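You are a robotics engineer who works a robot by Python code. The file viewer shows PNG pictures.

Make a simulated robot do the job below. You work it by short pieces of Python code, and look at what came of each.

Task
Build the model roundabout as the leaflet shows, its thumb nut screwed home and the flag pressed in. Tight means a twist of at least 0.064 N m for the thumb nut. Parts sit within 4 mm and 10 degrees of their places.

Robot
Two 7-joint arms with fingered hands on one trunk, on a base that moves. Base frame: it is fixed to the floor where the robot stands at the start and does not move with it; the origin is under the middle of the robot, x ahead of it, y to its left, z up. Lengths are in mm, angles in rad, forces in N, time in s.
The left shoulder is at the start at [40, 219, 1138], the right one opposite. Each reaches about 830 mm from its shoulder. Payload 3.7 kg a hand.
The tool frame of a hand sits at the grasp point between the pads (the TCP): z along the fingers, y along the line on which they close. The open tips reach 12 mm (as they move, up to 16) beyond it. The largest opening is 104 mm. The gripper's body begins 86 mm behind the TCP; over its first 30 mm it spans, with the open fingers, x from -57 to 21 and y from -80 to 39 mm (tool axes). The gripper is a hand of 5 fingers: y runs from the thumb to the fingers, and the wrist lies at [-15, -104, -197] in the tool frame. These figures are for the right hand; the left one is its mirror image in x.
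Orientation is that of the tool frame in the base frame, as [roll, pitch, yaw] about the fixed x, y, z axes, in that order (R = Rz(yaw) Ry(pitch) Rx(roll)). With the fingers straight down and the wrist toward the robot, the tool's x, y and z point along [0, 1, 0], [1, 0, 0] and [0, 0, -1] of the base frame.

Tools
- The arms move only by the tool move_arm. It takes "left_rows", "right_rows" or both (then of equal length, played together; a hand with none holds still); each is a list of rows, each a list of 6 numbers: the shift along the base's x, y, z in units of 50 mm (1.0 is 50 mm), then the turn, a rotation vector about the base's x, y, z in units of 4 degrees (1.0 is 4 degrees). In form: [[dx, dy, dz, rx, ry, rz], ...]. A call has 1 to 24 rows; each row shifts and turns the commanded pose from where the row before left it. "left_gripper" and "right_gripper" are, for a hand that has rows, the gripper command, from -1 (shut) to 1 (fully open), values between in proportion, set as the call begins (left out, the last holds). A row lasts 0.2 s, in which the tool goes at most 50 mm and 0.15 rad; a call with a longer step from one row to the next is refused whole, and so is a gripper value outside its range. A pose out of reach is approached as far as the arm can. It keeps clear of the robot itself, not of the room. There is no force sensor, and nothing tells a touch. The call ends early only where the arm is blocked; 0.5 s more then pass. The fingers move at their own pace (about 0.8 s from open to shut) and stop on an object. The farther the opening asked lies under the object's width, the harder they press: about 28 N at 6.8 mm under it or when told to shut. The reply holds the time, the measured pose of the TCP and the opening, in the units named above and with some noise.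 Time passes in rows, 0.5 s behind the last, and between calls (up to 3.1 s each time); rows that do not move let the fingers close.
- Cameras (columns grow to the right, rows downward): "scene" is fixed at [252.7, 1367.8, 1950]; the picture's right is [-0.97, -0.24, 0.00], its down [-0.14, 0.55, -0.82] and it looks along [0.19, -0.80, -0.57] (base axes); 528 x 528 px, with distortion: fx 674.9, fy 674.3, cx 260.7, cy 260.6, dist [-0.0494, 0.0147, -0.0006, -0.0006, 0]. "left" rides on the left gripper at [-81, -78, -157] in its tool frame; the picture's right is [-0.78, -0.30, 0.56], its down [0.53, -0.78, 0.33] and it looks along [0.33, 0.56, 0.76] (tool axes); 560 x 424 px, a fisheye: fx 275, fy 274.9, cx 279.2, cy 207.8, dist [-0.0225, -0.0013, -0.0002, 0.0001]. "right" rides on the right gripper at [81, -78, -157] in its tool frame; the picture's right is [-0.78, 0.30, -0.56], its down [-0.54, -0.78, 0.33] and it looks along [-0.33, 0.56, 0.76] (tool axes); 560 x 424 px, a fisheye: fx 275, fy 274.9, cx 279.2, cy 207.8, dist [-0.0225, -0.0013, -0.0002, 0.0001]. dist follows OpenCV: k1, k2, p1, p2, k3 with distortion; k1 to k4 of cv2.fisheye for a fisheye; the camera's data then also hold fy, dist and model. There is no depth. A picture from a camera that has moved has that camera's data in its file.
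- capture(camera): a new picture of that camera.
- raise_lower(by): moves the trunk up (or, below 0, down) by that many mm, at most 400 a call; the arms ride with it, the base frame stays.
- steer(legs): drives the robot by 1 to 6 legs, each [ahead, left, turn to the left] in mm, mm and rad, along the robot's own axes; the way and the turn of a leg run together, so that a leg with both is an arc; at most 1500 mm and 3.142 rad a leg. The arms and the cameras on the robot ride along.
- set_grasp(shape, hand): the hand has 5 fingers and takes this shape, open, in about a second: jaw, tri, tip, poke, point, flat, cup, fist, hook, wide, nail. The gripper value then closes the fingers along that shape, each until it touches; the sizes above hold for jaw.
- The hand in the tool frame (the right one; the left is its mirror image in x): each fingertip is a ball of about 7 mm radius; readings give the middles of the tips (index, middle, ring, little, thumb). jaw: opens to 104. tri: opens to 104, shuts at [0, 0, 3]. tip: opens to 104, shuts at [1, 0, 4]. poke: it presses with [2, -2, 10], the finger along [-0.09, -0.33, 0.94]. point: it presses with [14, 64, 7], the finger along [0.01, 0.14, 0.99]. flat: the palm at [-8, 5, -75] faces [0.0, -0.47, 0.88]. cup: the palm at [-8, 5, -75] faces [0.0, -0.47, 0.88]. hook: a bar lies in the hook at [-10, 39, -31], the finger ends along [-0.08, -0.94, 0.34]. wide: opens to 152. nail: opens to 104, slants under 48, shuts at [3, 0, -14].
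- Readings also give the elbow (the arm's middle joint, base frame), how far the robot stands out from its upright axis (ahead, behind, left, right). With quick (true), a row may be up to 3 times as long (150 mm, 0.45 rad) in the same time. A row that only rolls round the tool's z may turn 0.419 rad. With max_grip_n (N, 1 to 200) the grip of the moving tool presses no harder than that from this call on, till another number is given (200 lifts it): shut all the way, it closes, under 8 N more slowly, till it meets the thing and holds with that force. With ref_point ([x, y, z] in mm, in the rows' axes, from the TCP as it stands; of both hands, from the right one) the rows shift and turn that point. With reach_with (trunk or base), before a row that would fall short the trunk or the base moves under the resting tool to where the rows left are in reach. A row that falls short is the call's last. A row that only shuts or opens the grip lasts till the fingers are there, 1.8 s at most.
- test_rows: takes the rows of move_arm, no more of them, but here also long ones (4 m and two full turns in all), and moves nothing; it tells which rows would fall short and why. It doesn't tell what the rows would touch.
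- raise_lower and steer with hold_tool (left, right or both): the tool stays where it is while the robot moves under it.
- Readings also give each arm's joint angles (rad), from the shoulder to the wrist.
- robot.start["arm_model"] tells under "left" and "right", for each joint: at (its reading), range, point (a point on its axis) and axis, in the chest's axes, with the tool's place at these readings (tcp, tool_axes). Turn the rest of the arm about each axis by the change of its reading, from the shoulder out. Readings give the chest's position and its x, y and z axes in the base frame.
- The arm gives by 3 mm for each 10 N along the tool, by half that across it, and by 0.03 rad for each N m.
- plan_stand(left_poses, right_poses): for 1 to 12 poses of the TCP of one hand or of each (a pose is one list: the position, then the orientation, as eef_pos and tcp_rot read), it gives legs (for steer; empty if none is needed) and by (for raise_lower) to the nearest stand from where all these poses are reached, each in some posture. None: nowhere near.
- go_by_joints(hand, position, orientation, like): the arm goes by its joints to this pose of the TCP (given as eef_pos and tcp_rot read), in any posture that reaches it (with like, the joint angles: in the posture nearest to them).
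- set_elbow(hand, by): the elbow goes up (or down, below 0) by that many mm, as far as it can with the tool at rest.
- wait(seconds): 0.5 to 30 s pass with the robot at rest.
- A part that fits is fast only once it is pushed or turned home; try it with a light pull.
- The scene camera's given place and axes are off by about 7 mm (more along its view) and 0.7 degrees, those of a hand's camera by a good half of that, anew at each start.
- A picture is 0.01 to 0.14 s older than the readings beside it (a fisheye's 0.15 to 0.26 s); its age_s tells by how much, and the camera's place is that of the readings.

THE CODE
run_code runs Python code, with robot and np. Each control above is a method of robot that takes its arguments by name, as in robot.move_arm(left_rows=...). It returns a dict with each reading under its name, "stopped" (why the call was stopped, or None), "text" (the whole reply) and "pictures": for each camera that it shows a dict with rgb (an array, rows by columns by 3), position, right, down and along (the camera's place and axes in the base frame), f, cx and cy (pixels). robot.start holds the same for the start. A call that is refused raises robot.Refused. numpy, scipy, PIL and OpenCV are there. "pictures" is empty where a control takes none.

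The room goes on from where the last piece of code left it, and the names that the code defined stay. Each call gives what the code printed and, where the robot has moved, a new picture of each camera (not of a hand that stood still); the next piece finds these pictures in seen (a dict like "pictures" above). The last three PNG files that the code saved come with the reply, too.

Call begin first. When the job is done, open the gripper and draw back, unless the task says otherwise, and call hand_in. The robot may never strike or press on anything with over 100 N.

Request:
begin()

```text
The code runs in /workdir/runs/start0.
time: 0.0
left_eef_pos: [497.4, 205.4, 1082.2]
left_tcp_rot: [-3.14, 0.0, 1.571]
left_grip_width: 103.6
left_shape: jaw
left_fingertips: [[-6.0, 57.9, 2.3], [11.1, 59.0, 4.3], [27.2, 59.3, 0.6], [43.3, 56.9, -19.2], [-0.3, -58.3, 2.1]]
left_joint angles: [1.382, 0.757, -0.812, 1.937, 1.061, -1.854, 0.876]
left_elbow: [278.2, 426.1, 1103.9]
right_eef_pos: [427.0, -256.9, 1180.6]
right_tcp_rot: [3.141, 0.001, 1.569]
right_grip_width: 103.5
right_shape: jaw
right_fingertips: [[6.4, 57.9, 3.3], [-10.8, 58.9, 4.1], [-27.7, 59.3, -0.1], [-43.0, 57.2, -19.6], [0.5, -58.8, 2.2]]
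right_joint angles: [1.689, 0.935, -0.805, 1.962, -1.747, 1.979, -2.271]
right_elbow: [237.0, -465.8, 1173.7]
trunk travel left (down, up): [-375.0, 96.0]
robot x, y, heading: [1.3, -1.1, 0.002]
stands out: [573.0, 359.0, 504.0, 545.0]
chest position: [2.0, -0.6, 1137.2]
chest axes: [[1.0, 0.0, -0.002], [0.0, 1.0, 0.0003], [0.002, -0.0003, 1.0]]
at 0 s; pictures: scene, right, left
```

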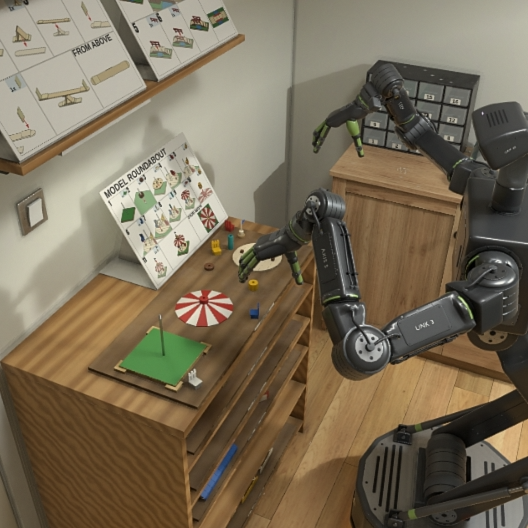

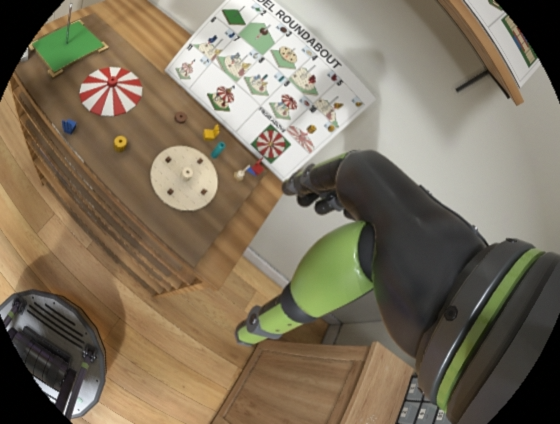

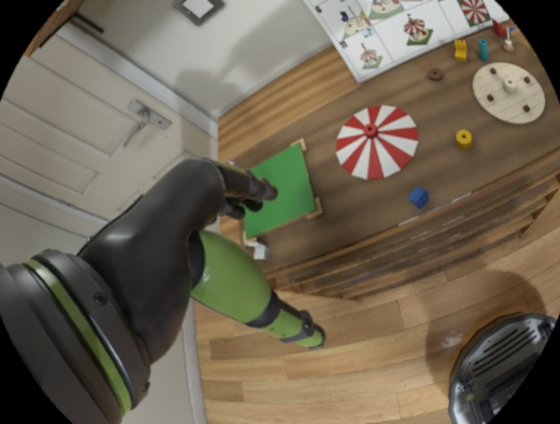

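```python
import numpy as np, cv2, time
from PIL import Image
st=robot.start
print(st.keys())
for k,v in st['pictures'].items():
    print(k,{a:(b if a!='rgb' else b.shape) for a,b in v.items()})
print(st['arm_model'])
def save(img,name,scale=1,crop=None):
    if isinstance(img,dict): img=img['rgb']
    if crop is not None:
        x0,y0,x1,y1=crop; img=img[y0:y1,x0:x1]
    im=Image.fromarray(np.ascontiguousarray(img).astype(np.uint8))
    im=im.resize((int(im.width*scale),int(im.height*scale)),Image.BICUBIC)
    im.save(name)
save(st['pictures']['scene'],'a.png',4,(80,120,320,420))
save(st['pictures']['right'],'b.png',3,(0,0,380,260))
```

```text
dict_keys(['stopped', 'text', 'time', 'left_eef_pos', 'left_tcp_rot', 'left_grip_width', 'left_shape', 'left_fingertips', 'left_joint angles', 'left_elbow', 'right_eef_pos', 'right_tcp_rot', 'right_grip_width', 'right_shape', 'right_fingertips', 'right_joint angles', 'right_elbow', 'trunk travel left (down, up)', 'robot x, y, heading', 'stands out', 'chest position', 'chest axes', 'pictures', 'arm_model'])
scene {'position': array([ 252.7, 1367.8, 1950. ]), 'right': array([-0.9715, -0.2369,  0.    ]), 'down': array([-0.1353,  0.5549, -0.8208]), 'along': array([ 0.1945, -0.7975, -0.5711]), 'f': 674.9, 'cx': 260.7, 'cy': 260.6, 'fy': 674.3, 'dist': array([-0.0494,  0.0147, -0.0006, -0.0006,  0.    ]), 'model': 'radial', 'age_s': 0.069, 'rgb': (528, 528, 3)}
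right {'position': array([ 348.6, -177.6, 1339.7]), 'right': array([ 0.2944, -0.777 ,  0.5563]), 'down': array([-0.7772, -0.5335, -0.3337]), 'along': array([ 0.556 , -0.3341, -0.7611]), 'f': 275.0, 'cx': 279.2, 'cy': 207.8, 'fy': 274.9, 'dist': array([-0.0225, -0.0013, -0.0002,  0.0001]), 'model': 'fisheye', 'age_s': 0.189, 'rgb': (424, 560, 3)}
left {'position': array([ 419.4,  121.5, 1239.7]), 'right': array([-0.297 , -0.7756, -0.557 ]), 'down': array([-0.7762,  0.5359, -0.3322]), 'along': array([ 0.5561,  0.3337, -0.7612]), 'f': 275.0, 'cx': 279.2, 'cy': 207.8, 'fy': 274.9, 'dist': array([-0.0225, -0.0013, -0.0002,  0.0001]), 'model': 'fisheye', 'age_s': 0.246, 'rgb': (424, 560, 3)}
{'left': {'at': [1.38265, 0.75835, -0.81105, 1.93784, 1.06046, -1.85441, 0.87685], 'range': [[-1.15192, 2.96706], [-0.40143, 2.56563], [-2.56563, 2.56563], [0.03491, 2.51327], [-2.86234, 2.86234], [-2.00713, 2.00713], [-3.00197, 3.00197]], 'point': [[37.8, 150.9, 0.6], [37.8, 219.4, 0.6], [105.7, 284.9, -12.2], [276.4, 427.0, -30.4], [324.2, 367.0, 27.0], [388.0, 220.1, 145.2], [421.2, 220.0, 101.4]], 'axis': [[0.0, -1.0, 0.0003], [0.1851, 0.0003, 0.9827], [-0.7134, -0.6877, 0.1346], [0.3313, -0.5002, -0.8], [-0.3204, 0.7379, -0.5941], [-0.6126, -0.6397, -0.4642], [-0.604, 0.0001, 0.797]], 'slides': [False, False, False, False, False, False, False], 'tcp': [493.0, 205.0, -51.7], 'tool_axes': [[-0.0001, 1.0, -0.0002], [1.0, 0.0001, 0.0028], [0.0028, -0.0002, -1.0]]}, 'right': {'at': [1.68896, 0.93585, -0.80442, 1.9621, -1.74673, 1.9799, -2.27032], 'range': [[-1.15192, 2.96706], [-0.40143, 2.56563], [-2.56563, 2.56563], [0.03491, 2.51327], [-2.86234, 2.86234], [-2.00713, 2.00713], [-3.00197, 3.00197]], 'point': [[37.8, -150.3, 0.7], [37.8, -218.8, 0.7], [93.8, -295.5, 7.5], [234.5, -465.7, 38.5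], [270.7, -411.5, 108.7], [316.7, -271.6, 242.8], [349.9, -271.7, 198.9]], 'axis': [[0.0, -1.0, 0.0003], [0.1197, -0.0003, -0.9928], [0.5889, -0.805, 0.0712], [-0.6406, -0.4113, 0.6485], [0.2309, 0.7023, 0.6734], [-0.6089, 0.6441, -0.463], [0.6045, -0.0012, -0.7966]], 'slides': [False, False, False, False, False, False, False], 'tcp': [421.8, -256.9, 45.8], 'tool_axes': [[0.0009, 1.0, -0.0008], [1.0, -0.0009, 0.0033], [0.0033, -0.0008, -1.0]]}}
at 0 s; pictures: a.png, b.png
```

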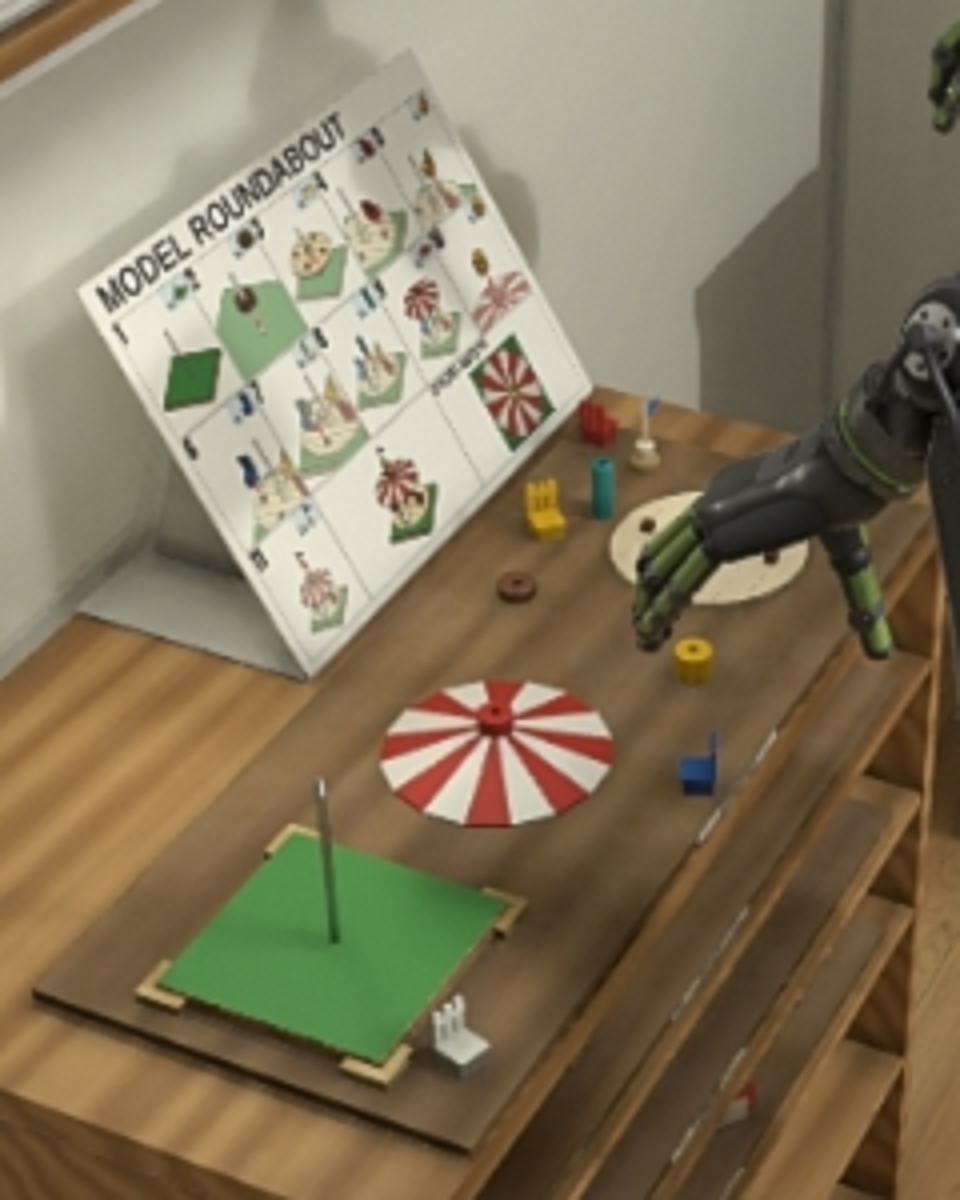

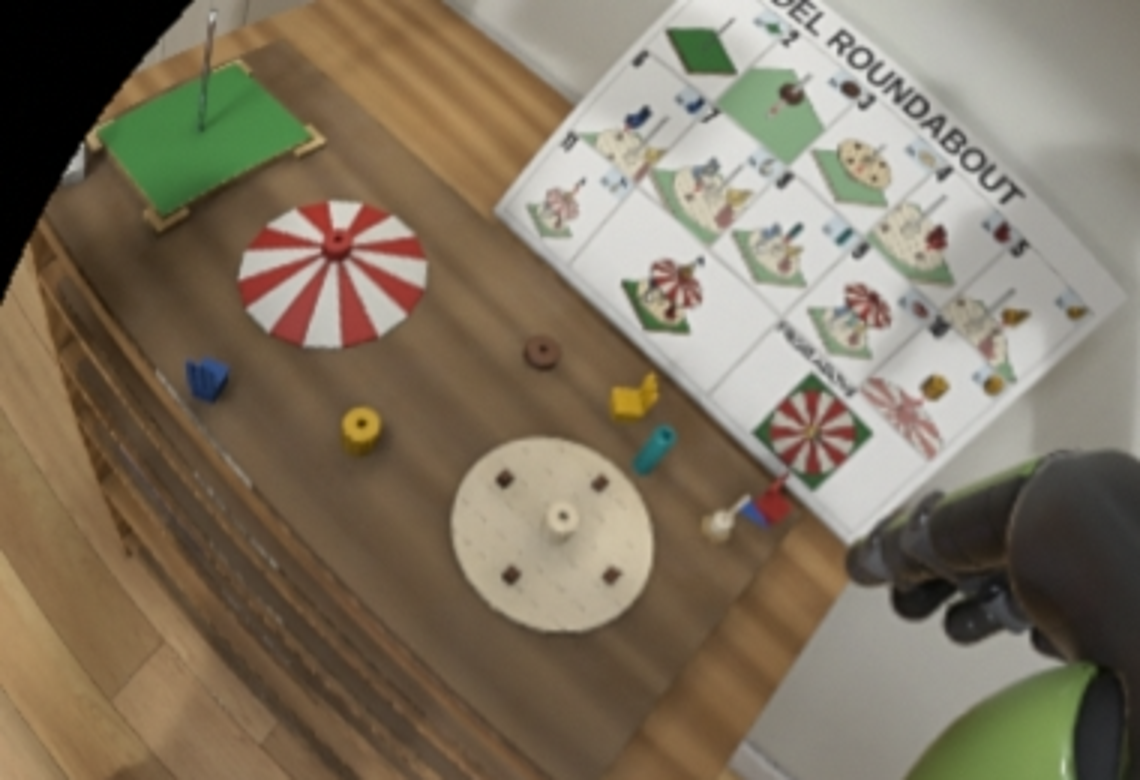

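```python
from scipy.spatial.transform import Rotation as Rot
from scipy.optimize import least_squares
np.set_printoptions(precision=2,suppress=True,linewidth=160)
def camR(p): return np.array([p['right'],p['down'],p['along']],float).T
def K(p): return np.array([[p['f'],0,p['cx']],[0,p.get('fy',p['f']),p['cy']],[0,0,1.]])
def ray(p,uv):
    uv=np.array(uv,float).reshape(-1,1,2)
    if p['model']=='fisheye':
        x=(uv[:,0,0]-p['cx'])/p['f']; y=(uv[:,0,1]-p['cy'])/p['fy']
        td=np.hypot(x,y); th=td.copy(); k=p['dist']
        for _ in range(10):
            t2=th*th; f=th*(1+k[0]*t2+k[1]*t2**2+k[2]*t2**3+k[3]*t2**4)-td
            df=1+3*k[0]*t2+5*k[1]*t2**2+7*k[2]*t2**3+9*k[3]*t2**4
            th-=f/df
        s=np.sin(th)/np.maximum(td,1e-9)
        d=np.stack([x*s,y*s,np.cos(th)],1)
    else:
        u=cv2.undistortPoints(uv,K(p),np.array(p['dist']))[:,0]
        d=np.c_[u,np.ones(len(u))]; d/=np.linalg.norm(d,axis=1)[:,None]
    d=d@camR(p).T
    return d/np.linalg.norm(d,axis=1)[:,None]
def proj(p,X):
    X=np.array(X,float).reshape(-1,3); c=(X-p['position'])@camR(p)
    if p['model']=='fisheye':
        r=np.hypot(c[:,0],c[:,1]); th=np.arctan2(r,c[:,2]); k=p['dist']; t2=th*th
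        td=th*(1+k[0]*t2+k[1]*t2**2+k[2]*t2**3+k[3]*t2**4)
        s=td/np.maximum(r,1e-9)
        return np.c_[p['cx']+p['f']*c[:,0]*s,p['cy']+p['fy']*c[:,1]*s]
    else:
        return cv2.projectPoints(c.reshape(-1,1,3),np.zeros(3),np.zeros(3),K(p),np.array(p['dist']))[0][:,0]
def tri(obs):
    A=np.zeros((3,3));b=np.zeros(3)
    for p,uv in obs:
        d=ray(p,uv)[0]; M=np.eye(3)-np.outer(d,d); A+=M;b+=M@p['position']
    X=np.linalg.solve(A,b)
    res=[np.linalg.norm(proj(p,X)[0]-uv) for p,uv in obs]
    return X,np.array(res)
def onz(p,uv,z):
    d=ray(p,uv); t=(z-p['position'][2])/d[:,2]
    r=p['position']+d*t[:,None]
    return r[0] if len(r)==1 else r
S,Rr,L=[st['pictures'][k] for k in ('scene','right','left')]
def s4(x,y): return (80+x/4-.375,120+y/4-.375)
def r3(x,y): return (x/3-.33,y/3-.33)
for n,o in dict(
 roofhub=[(S,s4(494,712)),(Rr,r3(338,240)),(L,(371,130))],
 nut=[(S,s4(693,648)),(Rr,r3(362,423)),(L,(464,136))],
 washer=[(S,s4(517,582)),(Rr,r3(542,351)),(L,(435,74))],
 sleeve=[(S,s4(602,462)),(Rr,r3(665,434)),(L,(483,42))],
 rodbase=[(S,s4(334,941)),(Rr,r3(201,130))],
 rodtop=[(S,s4(320,780)),(Rr,r3(213,12))],
 leafBL=[(S,s4(308,678)),(Rr,r3(495,212)),(L,(359,83))],
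 leafTR=[(S,s4(411,48)),(Rr,r3(1127,297))],
 dischub=[(Rr,r3(563,516)),(L,(510,82))],
 blue=[(S,s4(698,775)),(Rr,r3(208,380)),(L,(419,197))],
 yellow=[(S,s4(545,520)),(Rr,r3(630,400)),(L,(461,51))],
 red=[(S,s4(598,425)),(Rr,r3(770,505)),(L,(500,29))],
 flag=[(S,s4(645,450)),(Rr,r3(720,522)),(L,(509,44))],
 white=[(S,s4(462,1050)),(L,(261,252))],
 matcorner=[(S,s4(35,992)),(Rr,r3(277,40))],
 ).items(): print(n,*tri(o))
```

```text
roofhub [708.53  83.48 888.58] [3.33 2.53 5.87]
nut [606.52 -29.82 878.74] [3.07 2.2  5.41]
washer [749.47 -90.66 864.44] [2.69 2.08 4.46]
sleeve [ 718.72 -201.94  901.26] [2.47 1.95 4.73]
rodbase [743.34 295.36 872.74] [2.31 2.26]
rodtop [741.8  294.56 993.19] [2.26 2.39]
leafBL [860.08  30.72 848.81] [2.68 2.23 4.2 ]
leafTR [ 927.68 -406.29 1112.68] [0.19 0.21]
dischub [ 620.63 -171.85  894.06] [1.03 1.2 ]
blue [573.93  83.91 866.31] [3.44 2.68 5.6 ]
yellow [ 752.96 -168.3   870.45] [2.47 2.35 4.85]
red [ 749.85 -300.67  869.22] [2.63 2.01 4.25]
flag [ 705.38 -271.48  871.76] [2.58 1.8  4.67]
white [645.62 351.93 862.14] [3.04 3.82]
matcorner [898.65 368.79 862.42] [2.97 2.43]
at 0 s; pictures: none, as the robot has not moved
```

```python
BL,_=tri([(S,s4(308,678)),(Rr,r3(495,212))]); TR,_=tri([(S,s4(411,48)),(Rr,r3(1127,297))]); BR,e=tri([(S,s4(592,392)),(Rr,r3(845,543))])
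print(BL,BR,TR,e,np.linalg.norm(BR-BL),np.linalg.norm(TR-BR))
lu=(BR-BL)/np.linalg.norm(BR-BL); lv=(TR-BR); lv-=lu*(lv@lu); lv/=np.linalg.norm(lv); ln=np.cross(lu,lv)
print(lu,lv,ln)
last=dict(st)
def upd(r):
    for k,v in r.items():
        if k!='pictures': last[k]=v
    if r.get('stopped'): print('STOPPED:',r['stopped'])
    return r
def pose(h): return np.array(last[h+'_eef_pos'],float), Rot.from_euler('xyz',last[h+'_tcp_rot']).as_matrix()
def rpy(R): return Rot.from_matrix(R).as_euler('xyz')
def mkrows(p0,R0,p1,R1,step=35,rstep=0.11,n=None):
    dp=np.array(p1,float)-p0; rv=Rot.from_matrix(R1@R0.T).as_rotvec()
    if n is None: n=max(1,int(np.ceil(max(np.linalg.norm(dp)/step,np.linalg.norm(rv)/rstep))))
    return [list(map(float,np.r_[dp/n/50,np.degrees(rv)/n/4]))]*n
def Rz(a): return Rot.from_euler('z',a,degrees=True).as_matrix()
def Ry(a): return Rot.from_euler('y',a,degrees=True).as_matrix()
def Rx(a): return Rot.from_euler('x',a,degrees=True).as_matrix()
RD=np.array([[0,1,0],[1,0,0],[0,0,-1.]]).T
CAMP={'right':np.array([81,-78,-157.]),'left':np.array([-81,-78,-157.])}
for h,p in (('right',Rr),('left',L)):
    P,R=pose(h); print(h,R.T@(p['position']-P)); print(R.T@camR(p))
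import inspect
print([m for m in dir(robot) if not m.startswith('_')])
```

```text
[861.86  35.8  852.03] [ 783.12 -373.95  847.92] [ 927.68 -406.29 1112.68] [0.65 0.84] 417.2605753828094 303.3818126782983
[-0.19 -0.98 -0.01] [ 0.48 -0.1   0.87] [-0.86  0.16  0.49]
right [  79.    -78.45 -159.23]
[[-0.78 -0.53 -0.33]
 [ 0.3  -0.78  0.56]
 [-0.56  0.33  0.76]]
left [ -83.88  -78.27 -157.38]
[[-0.78  0.54  0.33]
 [-0.3  -0.78  0.56]
 [ 0.56  0.33  0.76]]
['Refused', 'start']
at 0 s; pictures: none, as the robot has not moved
```

```python
def go(h,p1,R1=None,grip=None,step=35,rstep=0.11,n=None,test=False,quiet=False,**kw):
    p0,R0=pose(h)
    if R1 is None: R1=R0
    rows=mkrows(p0,R0,p1,R1,step,rstep,n)
    if test:
        r=robot.test_rows(**{h+'_rows':rows[:24] if len(rows)<=24 else [list(np.array(rows[0])*len(rows)/24)]*24}); print(r['text']); return r
    for i in range(0,len(rows),24):
        a={h+'_rows':rows[i:i+24]}
        if grip is not None: a[h+'_gripper']=float(grip)
        r=upd(robot.move_arm(**a,**kw))
        if r.get('stopped'): break
    p,R=pose(h)
    if not quiet: print(h,'at',p,'err',p-p1,'rot err deg',np.degrees(Rot.from_matrix(R@R1.T).as_rotvec()),'w',last[h+'_grip_width'])
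    return r
r=upd(robot.set_grasp(shape='fist',hand='right'))
Rv=Ry(-30)@RD
camgoal=BL+210*lu+160*lv+270*ln
tcp=camgoal-Rv@CAMP['right']; print(camgoal,tcp,(tcp-BL)@ln)
go('right',tcp,Rv,test=True)
```

```text
[ 666.98 -143.31 1121.37] [ 813.03 -224.31 1024.4 ] 84.40228388855931
every row is in reach
right fingertips at the last pose, as now bent (base frame): [[779.0, -219.0, 1070.0], [778.0, -234.0, 1070.0], [773.0, -250.0, 1070.0], [772.0, -263.0, 1074.0], [819.0, -204.0, 1052.0]]
at 2 s; pictures: scene, right
```

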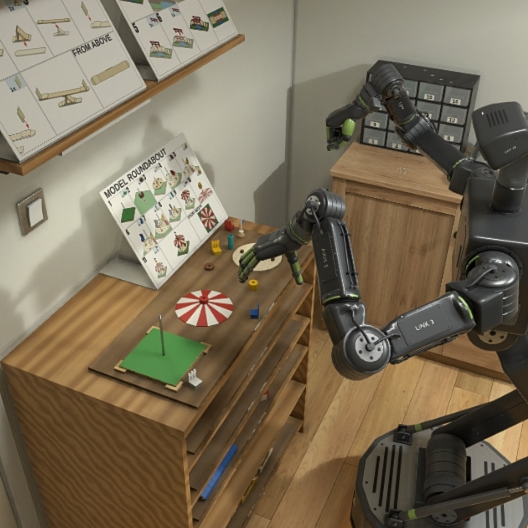

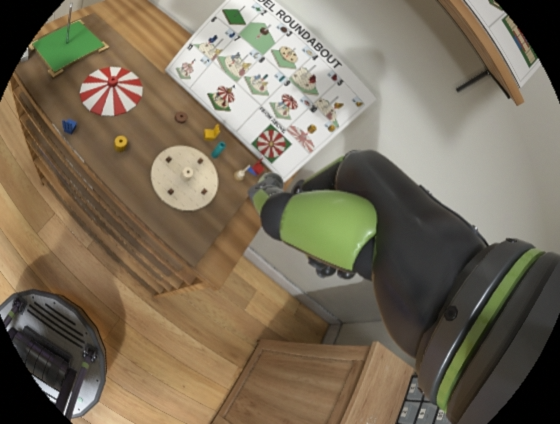

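```python
r=go('right',tcp+np.array([-10,-20,10]),Rv)
def cap(c):
    r=upd(robot.capture(camera=c)); return r['pictures'][c]
def rect(p,O,u,v,w,h,s=3,img=None):
    # O top-left, u right, v down
    xs,ys=np.meshgrid(np.arange(int(w*s))/s,np.arange(int(h*s))/s)
    X=O+xs[...,None]*u+ys[...,None]*v
    uv=proj(p,X.reshape(-1,3)).reshape(*xs.shape,2).astype(np.float32)
    return cv2.remap(p['rgb'] if img is None else img,uv[...,0],uv[...,1],cv2.INTER_CUBIC)
def capn(c,n=4):
    ps=[cap(c) for _ in range(n)]
    p=dict(ps[-1]); p['rgb']=np.clip(np.mean([q['rgb'].astype(float) for q in ps],0)+.5,0,255).astype(np.uint8)
    for k in ('position','right','down','along'): p[k]=np.mean([q[k] for q in ps],0)
    U,_,Vt=np.linalg.svd(camR(p)); M=U@Vt; p['right'],p['down'],p['along']=M.T
    return p
V1=capn('right')
save(rect(V1,BL+310*lv-10*lu,lu,-lv,440,320,3),'a.png')
print(last['time'])
```

```text
right at [ 800.5 -245.9 1035. ] err [-2.53 -1.59  0.6 ] rot err deg [-0.06 -0.11 -0.05] w 0.1
5.2
at 5 s; pictures: scene, right, a.png
```

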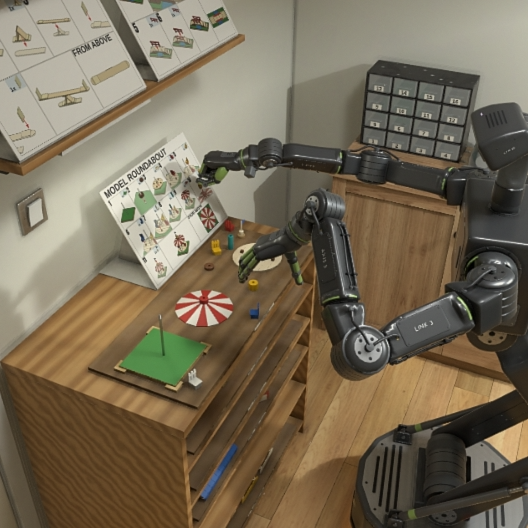

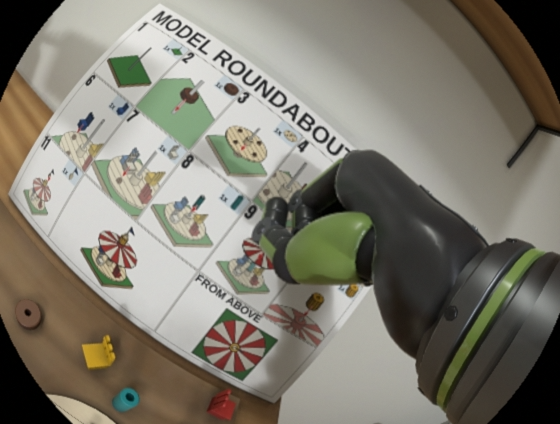

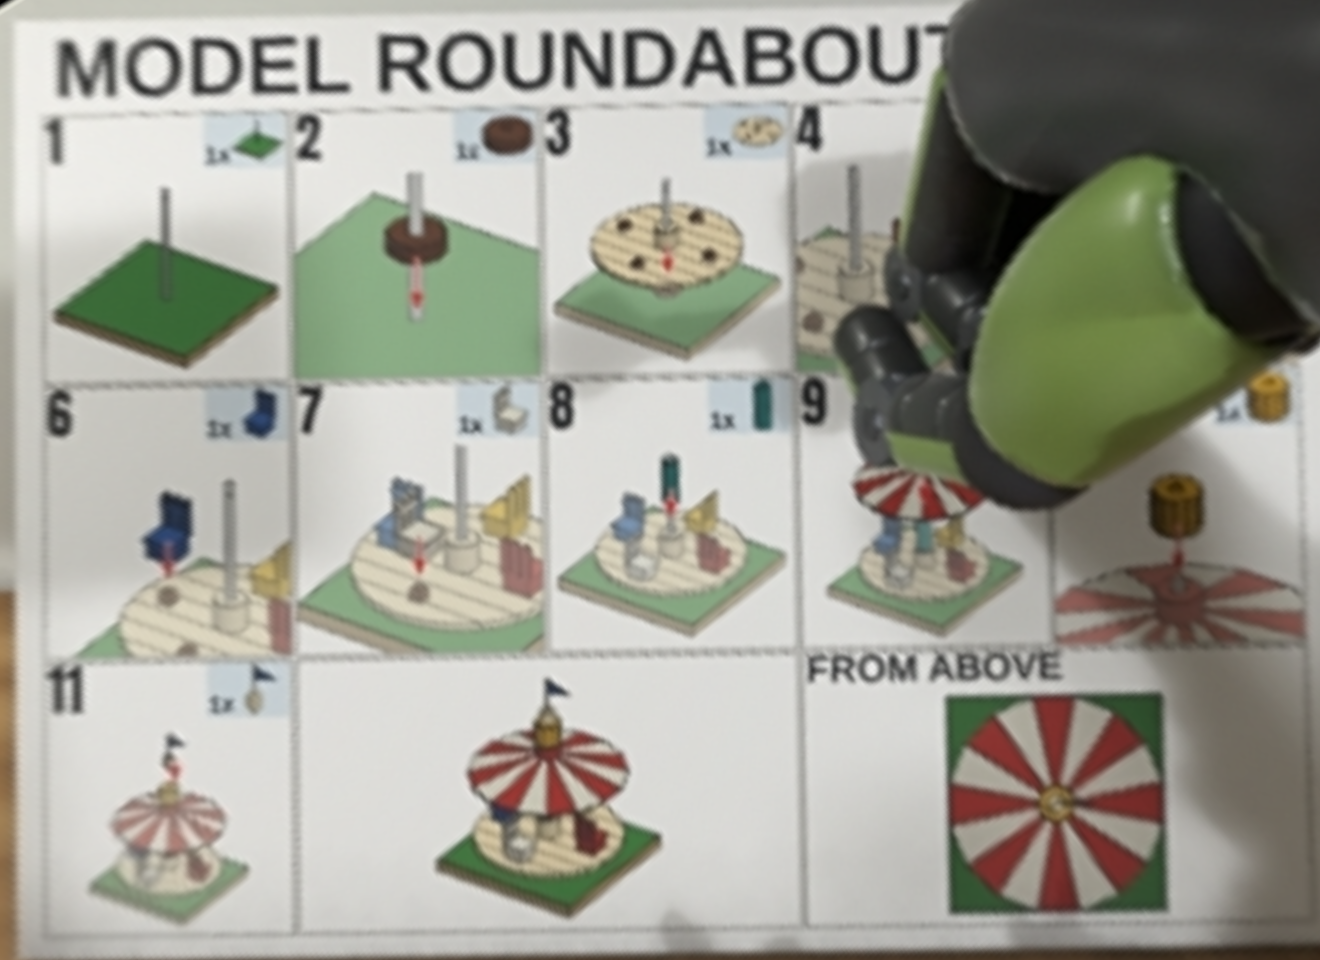

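```python
BL,e1=tri([(S,s4(308,678)),(Rr,r3(495,212)),(V1,(9,195))]); BR,e=tri([(S,s4(592,392)),(Rr,r3(845,543)),(V1,(274,401))]); TL,e2=tri([(S,s4(80,290)),(V1,(159,3))])
print(BL,BR,TL,e1,e,e2)
lu=(BR-BL)/np.linalg.norm(BR-BL); lv=(TL-BL)+(TR-BR); lv-=lu*(lv@lu); lv/=np.linalg.norm(lv); ln=np.cross(lu,lv); print(lu,lv,ln)
import itertools
fistbox=np.array(list(itertools.product((-58,28),(-52,41),(-129,-12))),float)
def leafview(a,b,d,R):
    c=BL+a*lu+b*lv+d*ln; t=c-R@CAMP['right']
    pts=t+fistbox@R.T
    q=dict(Rr); q['position']=c; M=R@pose0R.T@camR(Rr); q['right'],q['down'],q['along']=M.T
    print('tcp',t,'clear',((pts-BL)@ln).min().round(1),'zmin',pts[:,2].min().round(),'px',proj(q,BL+a*lu+b*lv)[0])
    return t
pose0R=Rot.from_euler('xyz',st['right_tcp_rot']).as_matrix()
for yaw in (-20,-30,-40):
  for pit in (-15,-30):
    R=Rz(yaw)@Ry(pit)@RD
    print(yaw,pit,end=' '); t=leafview(300,200,200,R)
# front edge of sideboard
print(onz(S,[(185,431),(1,362),(315,247)],848))
print(onz(Rr,[(198,281),(11,75)],848))
```

```text
[859.55  35.34 850.47] [ 779.88 -377.6   851.07] [1004.23    8.33 1117.53] [2.56 0.72 4.11] [1.89 2.24 7.73] [0.35 0.81]
[-0.19 -0.98  0.  ] [ 0.48 -0.09  0.87] [-0.86  0.17  0.49]
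-20 -15 tcp [ 809.32 -360.21  991.84] clear 22.4 zmin 990.0 px [198.    97.36]
-20 -30 tcp [ 837.58 -370.5  1026.33] clear 23.8 zmin 1011.0 px [155.9  157.78]
-30 -15 tcp [ 787.98 -372.56  991.84] clear 35.9 zmin 990.0 px [161.09  78.86]
-30 -30 tcp [ 814.03 -387.6  1026.33] clear 38.0 zmin 1011.0 px [119.6  138.97]
-40 -15 tcp [ 764.82 -381.03  991.84] clear 52.6 zmin 990.0 px [122.47  65.03]
-40 -30 tcp [ 787.86 -400.36 1026.33] clear 56.2 zmin 1011.0 px [ 82.28 123.8 ]
[[ 633.79  476.95  848.  ]
 [1125.09  383.21  848.  ]
 [ 489.24 -277.15  848.  ]]
[[ 465.29 -292.91  848.  ]
 [ 587.8   352.68  848.  ]]
at 5 s; pictures: none, as the robot has not moved
```

```python
R=Rz(-35)@Ry(-20)@RD
t=leafview(290,200,195,R)
rr=go('right',t,R,test=True)
if 'every row is in reach' in rr['text']:
    go('right',t,R,step=25,rstep=0.08)
    V2=capn('right',6)
    save(rect(V2,BL+285*lv+225*lu,lu,-lv,205,195,6),'a.png')
```

```text
tcp [ 791.78 -374.63  999.98] clear 38.5 zmin 993.0 px [128.1   91.02]
every row is in reach
right fingertips at the last pose, as now bent (base frame): [[775.0, -355.0, 1053.0], [765.0, -367.0, 1052.0], [752.0, -377.0, 1056.0], [744.0, -386.0, 1060.0], [811.0, -364.0, 1026.0]]
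right at [ 793.1 -374.   998.9] err [ 1.32  0.63 -1.08] rot err deg [-0.   -0.1   0.06] w 0.1
at 8 s; pictures: scene, right, a.png
```

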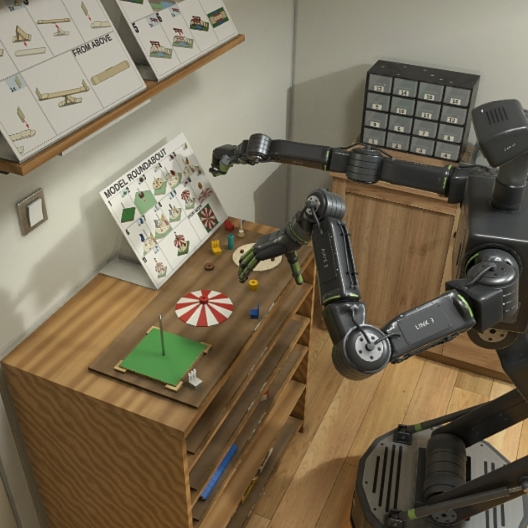

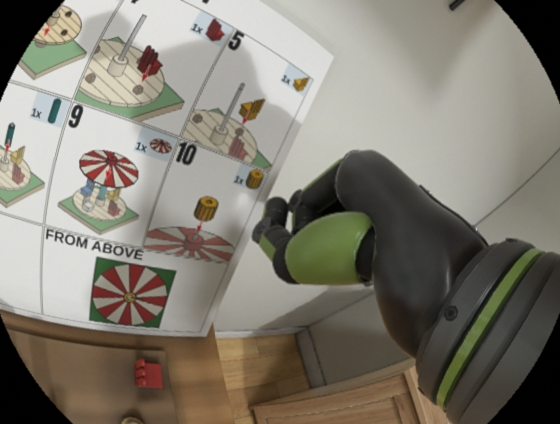

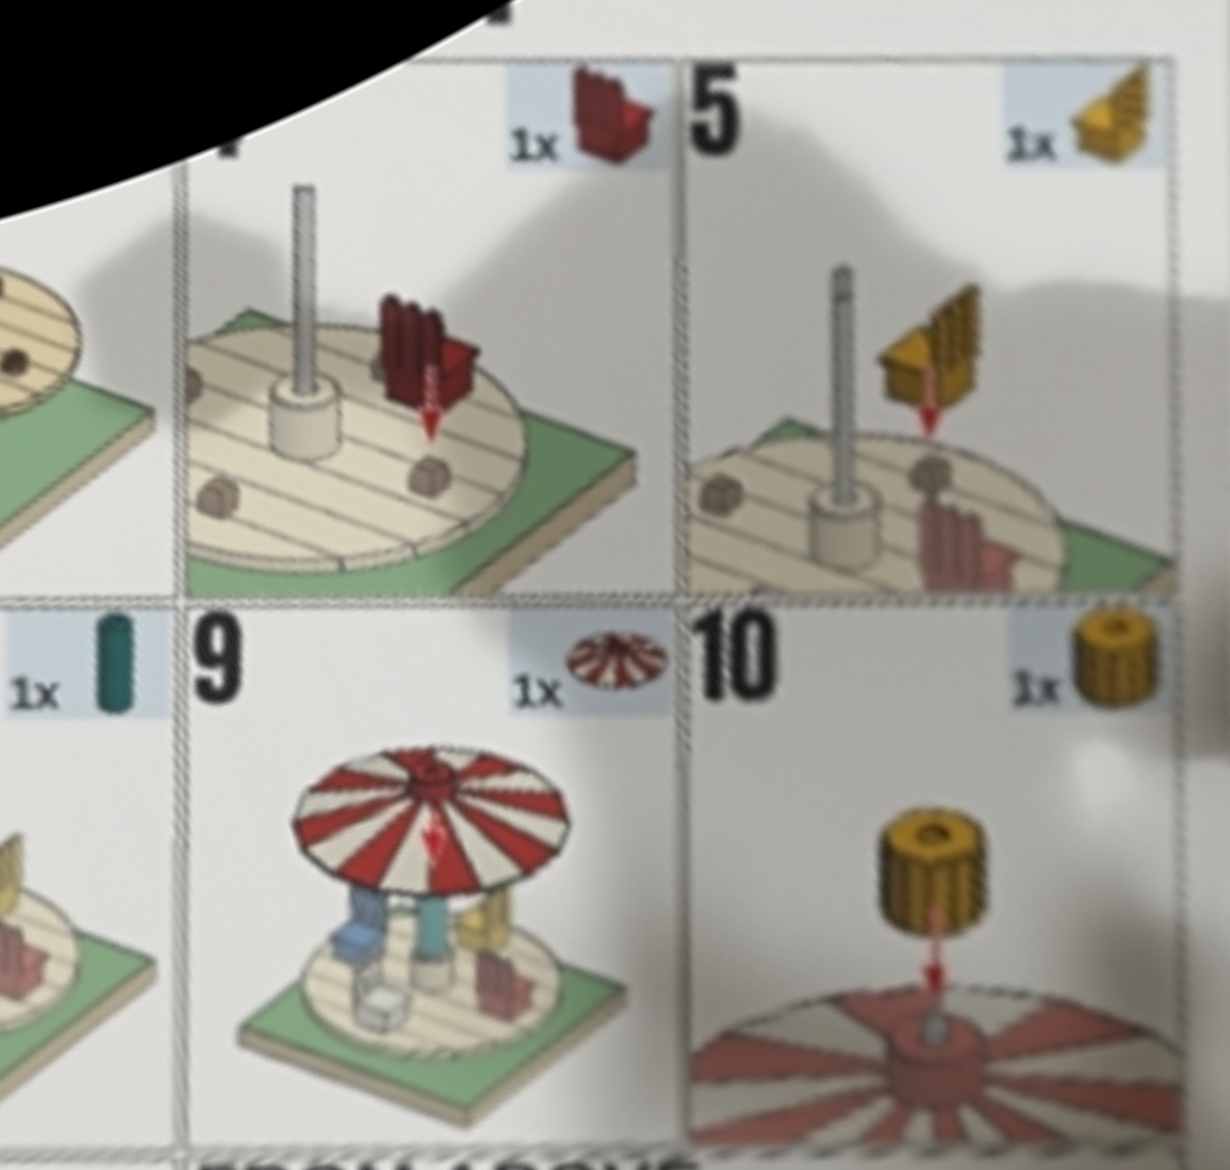

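```python
R=Rz(-30)@Ry(-22)@RD
t=leafview(165,135,200,R)
rr=go('right',t,R,test=True)
if 'every row is in reach' in rr['text']:
    go('right',t,R,step=25,rstep=0.08)
    V3=capn('right',6)
    save(rect(V3,BL+190*lv+75*lu,lu,-lv,190,190,6),'a.png')
```

```text
tcp [ 795.35 -241.62  950.12] clear 35.3 zmin 942.0 px [141.42 106.69]
every row is in reach
right fingertips at the last pose, as now bent (base frame): [[775.0, -223.0, 1003.0], [765.0, -236.0, 1002.0], [754.0, -247.0, 1006.0], [746.0, -256.0, 1010.0], [812.0, -229.0, 977.0]]
right at [ 796.4 -239.   951.4] err [1.05 2.62 1.28] rot err deg [-0.14  0.1  -0.07] w 0.1
at 9 s; pictures: scene, right, a.png
```

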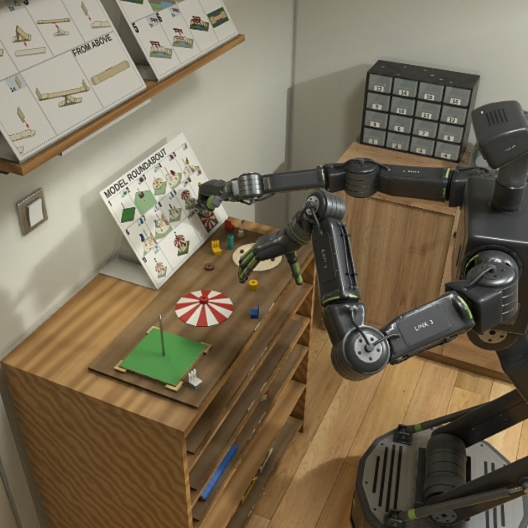

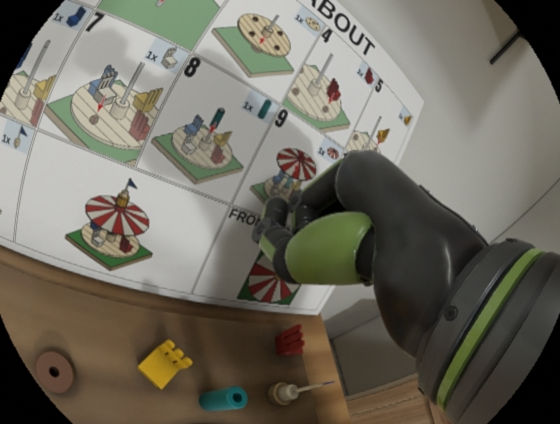

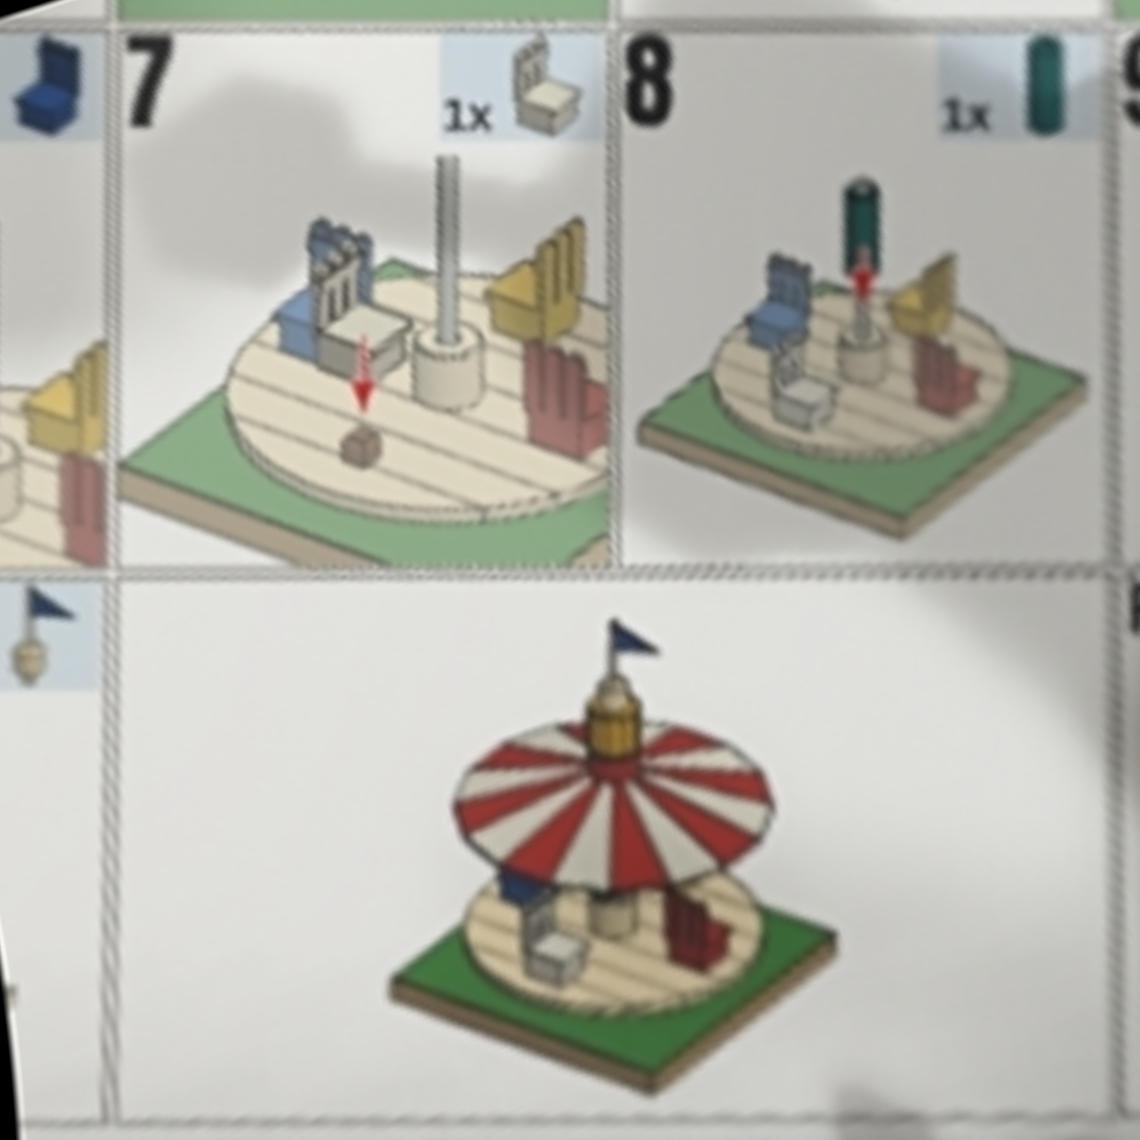

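```python
go('right',np.array([640,-260,1080.]),Rz(-10)@Ry(-10)@RD)
V4=capn('right',4)
go('right',np.array([480,-260,1100.]),RD)
V5=capn('right',4)
print(last['stands out'],last['robot x, y, heading'],last['chest position'])
save(V5,'a.png',2)
```

```text
right at [ 636.4 -261.4 1081.3] err [-3.6 -1.4  1.3] rot err deg [ 0.32  0.17 -0.07] w 0.1
right at [ 478.4 -261.2 1099.5] err [-1.6 -1.2 -0.5] rot err deg [-0.46  0.03  0.18] w 0.1
[574.0, 357.0, 504.0, 558.0] [1.3, -1.1, 0.002] [3.1, -0.4, 1139.5]
at 13 s; pictures: scene, right, a.png
```

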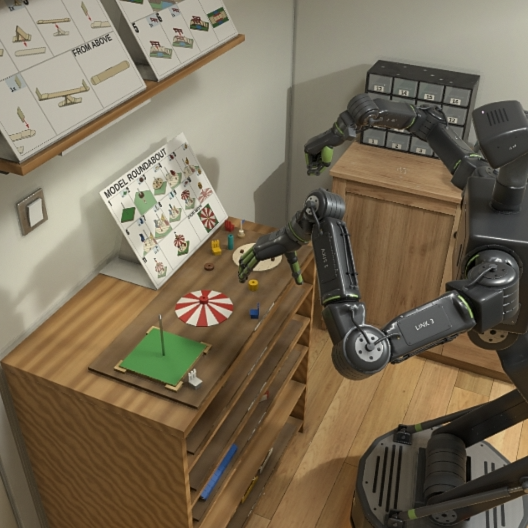

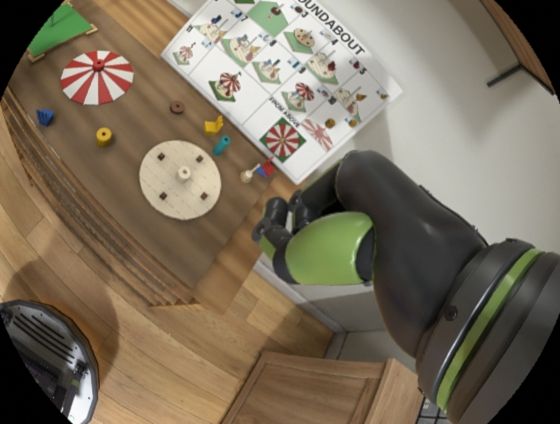

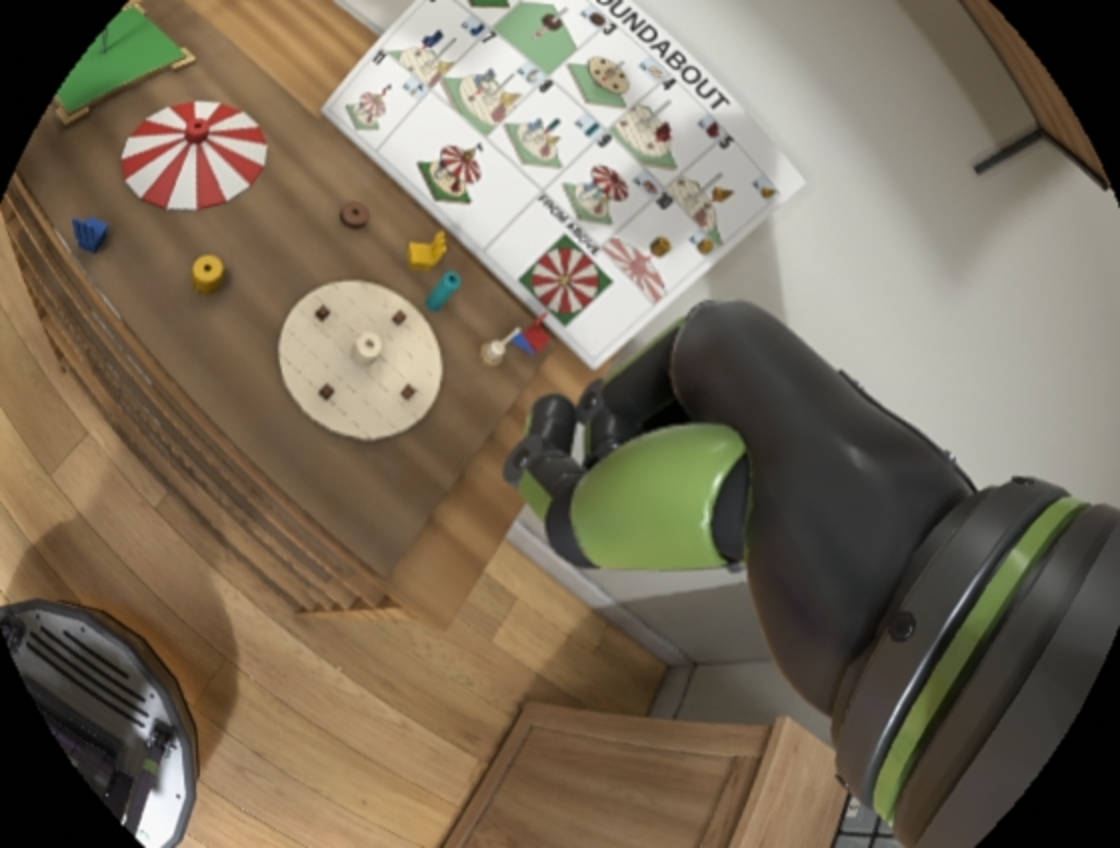

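```python
for z in (150,200,250,300):
    P=onz(V5,np.array([(45,600),(130,640),(185,715),(195,790)])/2,z); P2=onz(S,[(355,500),(372,450),(400,428)],z)
    print(z,np.hypot(P[:,0],P[:,1]),np.hypot(P2[:,0],P2[:,1]))
print(tri([(V5,(150,306)),(Rr,(155,294))]))
```

```text
150 [255.74 247.06 254.77 259.54] [276.76 287.92 316.62]
200 [254.35 255.11 261.58 258.69] [285.35 267.55 279.48]
250 [254.16 263.25 268.62 258.97] [298.21 252.7  245.26]
300 [255.19 271.5  275.88 260.36] [314.81 244.38 215.34]
(array([ 461.58, -286.74,  349.99]), array([0.12, 0.11]))
at 13 s; pictures: none, as the robot has not moved
```

```python
go('left',np.array([470,205,1120.]),RD)
r=upd(robot.steer(legs=[[0,0,-0.192],[135,260,0]]))
print(r['text'])
```

```text
left at [ 468.   204.6 1122.2] err [-2.  -0.4  2.2] rot err deg [ 0.06 -0.15 -0.05] w 103.7
time: 17.4
left_eef_pos: [674.8, 350.5, 1122.8]
left_tcp_rot: [3.141, 0.0, 1.389]
left_grip_width: 103.7
left_shape: jaw
left_fingertips: [[-6.0, 57.9, 2.3], [11.1, 59.0, 4.3], [27.2, 59.3, 0.6], [43.3, 56.9, -19.2], [-0.3, -58.3, 2.1]]
left_joint angles: [1.555, 0.815, -0.899, 1.979, 1.215, -1.871, 0.958]
left_elbow: [521.0, 616.8, 1150.3]
right_eef_pos: [600.6, -108.6, 1099.3]
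right_tcp_rot: [-3.14, 0.003, 1.39]
right_grip_width: 0.1
right_shape: fist
right_fingertips: [[5.8, -5.0, -57.7], [-10.1, -6.8, -57.0], [-24.8, -10.2, -62.9], [-37.6, -9.8, -67.1], [20.4, 17.7, -20.3]]
right_joint angles: [1.866, 1.072, -1.391, 1.969, -1.777, 1.515, -2.258]
right_elbow: [286.1, -281.2, 1196.1]
trunk travel left (down, up): [-378.0, 93.0]
robot x, y, heading: [177.9, 233.3, -0.185]
stands out: [545.0, 357.0, 516.0, 558.0]
chest position: [178.5, 233.2, 1140.0]
chest axes: [[0.9835, -0.1811, -0.002], [0.1811, 0.9835, 0.0001], [0.0019, -0.0005, 1.0]]
at 17 s; pictures: scene, right, left
```

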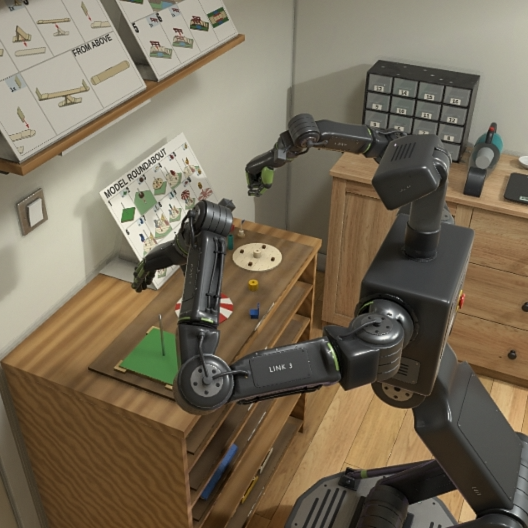

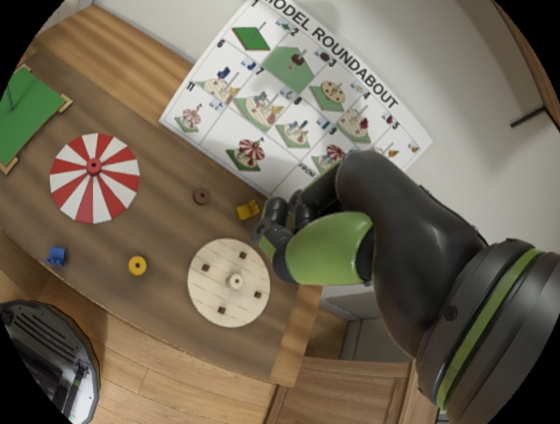

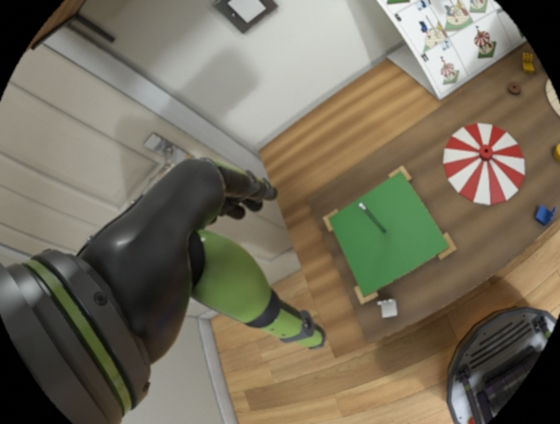

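```python
A=[];B=[];C=[]
for i in range(12):
    r=upd(robot.capture(camera='right')); p=r['pictures']['right']
    A.append(list(p['position'])+list(np.degrees(Rot.from_matrix(camR(p)).as_euler('xyz'))))
    if 'right_eef_pos' in r:
        P,R=pose('right')
        B.append(list(P)+list(np.degrees(Rot.from_matrix(R@RD.T).as_rotvec())))
        C.append(list(R.T@(p['position']-P))+list(np.degrees(Rot.from_matrix(R.T@camR(p)).as_rotvec())))
print(r.keys(),r['time'])
print(np.array(A)); print(np.array(B)); print(np.array(C))
print(r['right_eef_pos'],r['right_tcp_rot'],p['position'],p['right'])
```

```text
Traceback (most recent call last):
  File "code12", line 10, in <module>
    print(r.keys(),r['time'])
                   ~^^^^^^^^
KeyError: 'time'
at 17 s; pictures: none, as the robot has not moved
```

```python
print(r.keys(),r['text']); print(np.array(A)); print(repr(p['position']),[float(x) for x in p['right']])
B=[]
for i in range(8):
    r=upd(robot.wait(seconds=0.5)); P,R=pose('right'); P2,R2=pose('left')
    B.append(list(P)+list(np.degrees(Rot.from_matrix(R@RD.T).as_rotvec()))+list(P2)+[last['left_grip_width']]+list(last['robot x, y, heading']))
print(np.array(B))
```

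```text
dict_keys(['stopped', 'text', 'taken', 'pictures']) taken
[[ 538.3   -14.   1255.9  -156.45  -34.    -79.32]
 [ 538.3   -14.   1255.9  -156.45  -34.    -79.32]
 [ 538.3   -14.   1255.9  -156.45  -34.    -79.32]
 [ 538.3   -14.   1255.9  -156.45  -34.    -79.32]
 [ 538.3   -14.   1255.9  -156.45  -34.    -79.32]
 [ 538.3   -14.   1255.9  -156.45  -34.    -79.32]
 [ 538.3   -14.   1255.9  -156.45  -34.    -79.32]
 [ 538.3   -14.   1255.9  -156.45  -34.    -79.32]
 [ 538.3   -14.   1255.9  -156.45  -34.    -79.32]
 [ 538.3   -14.   1255.9  -156.45  -34.    -79.32]
 [ 538.3   -14.   1255.9  -156.45  -34.    -79.32]
 [ 538.3   -14.   1255.9  -156.45  -34.    -79.32]]
array([ 538.3,  -14. , 1255.9]) [0.1535, -0.8146, 0.5592]
[[ 599.8  -108.   1099.2    -0.16    0.11  -10.36  674.8   350.3  1122.9   103.7   177.9   233.3    -0.18]
 [ 599.5  -108.   1099.3    -0.16    0.11  -10.36  674.7   350.2  1122.9   103.7   177.8   233.3    -0.18]
 [ 599.5  -108.1  1099.3    -0.16    0.11  -10.36  674.6   350.1  1122.9   103.7   177.8   233.3    -0.18]
 [ 599.5  -108.1  1099.3    -0.16    0.11  -10.36  674.6   350.1  1122.9   103.7   177.8   233.3    -0.18]
 [ 599.5  -108.   1099.3    -0.16    0.11  -10.36  674.6   350.2  1122.9   103.7   177.8   233.3    -0.18]
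 [ 599.5  -108.   1099.3    -0.16    0.11  -10.36  674.6   350.2  1122.9   103.7   177.8   233.3    -0.18]
 [ 599.5  -108.   1099.3    -0.16    0.11  -10.36  674.6   350.2  1122.9   103.7   177.8   233.3    -0.18]
 [ 599.5  -108.1  1099.3    -0.16    0.11  -10.36  674.6   350.2  1122.9   103.7   177.8   233.3    -0.18]]
at 21 s; pictures: scene
```

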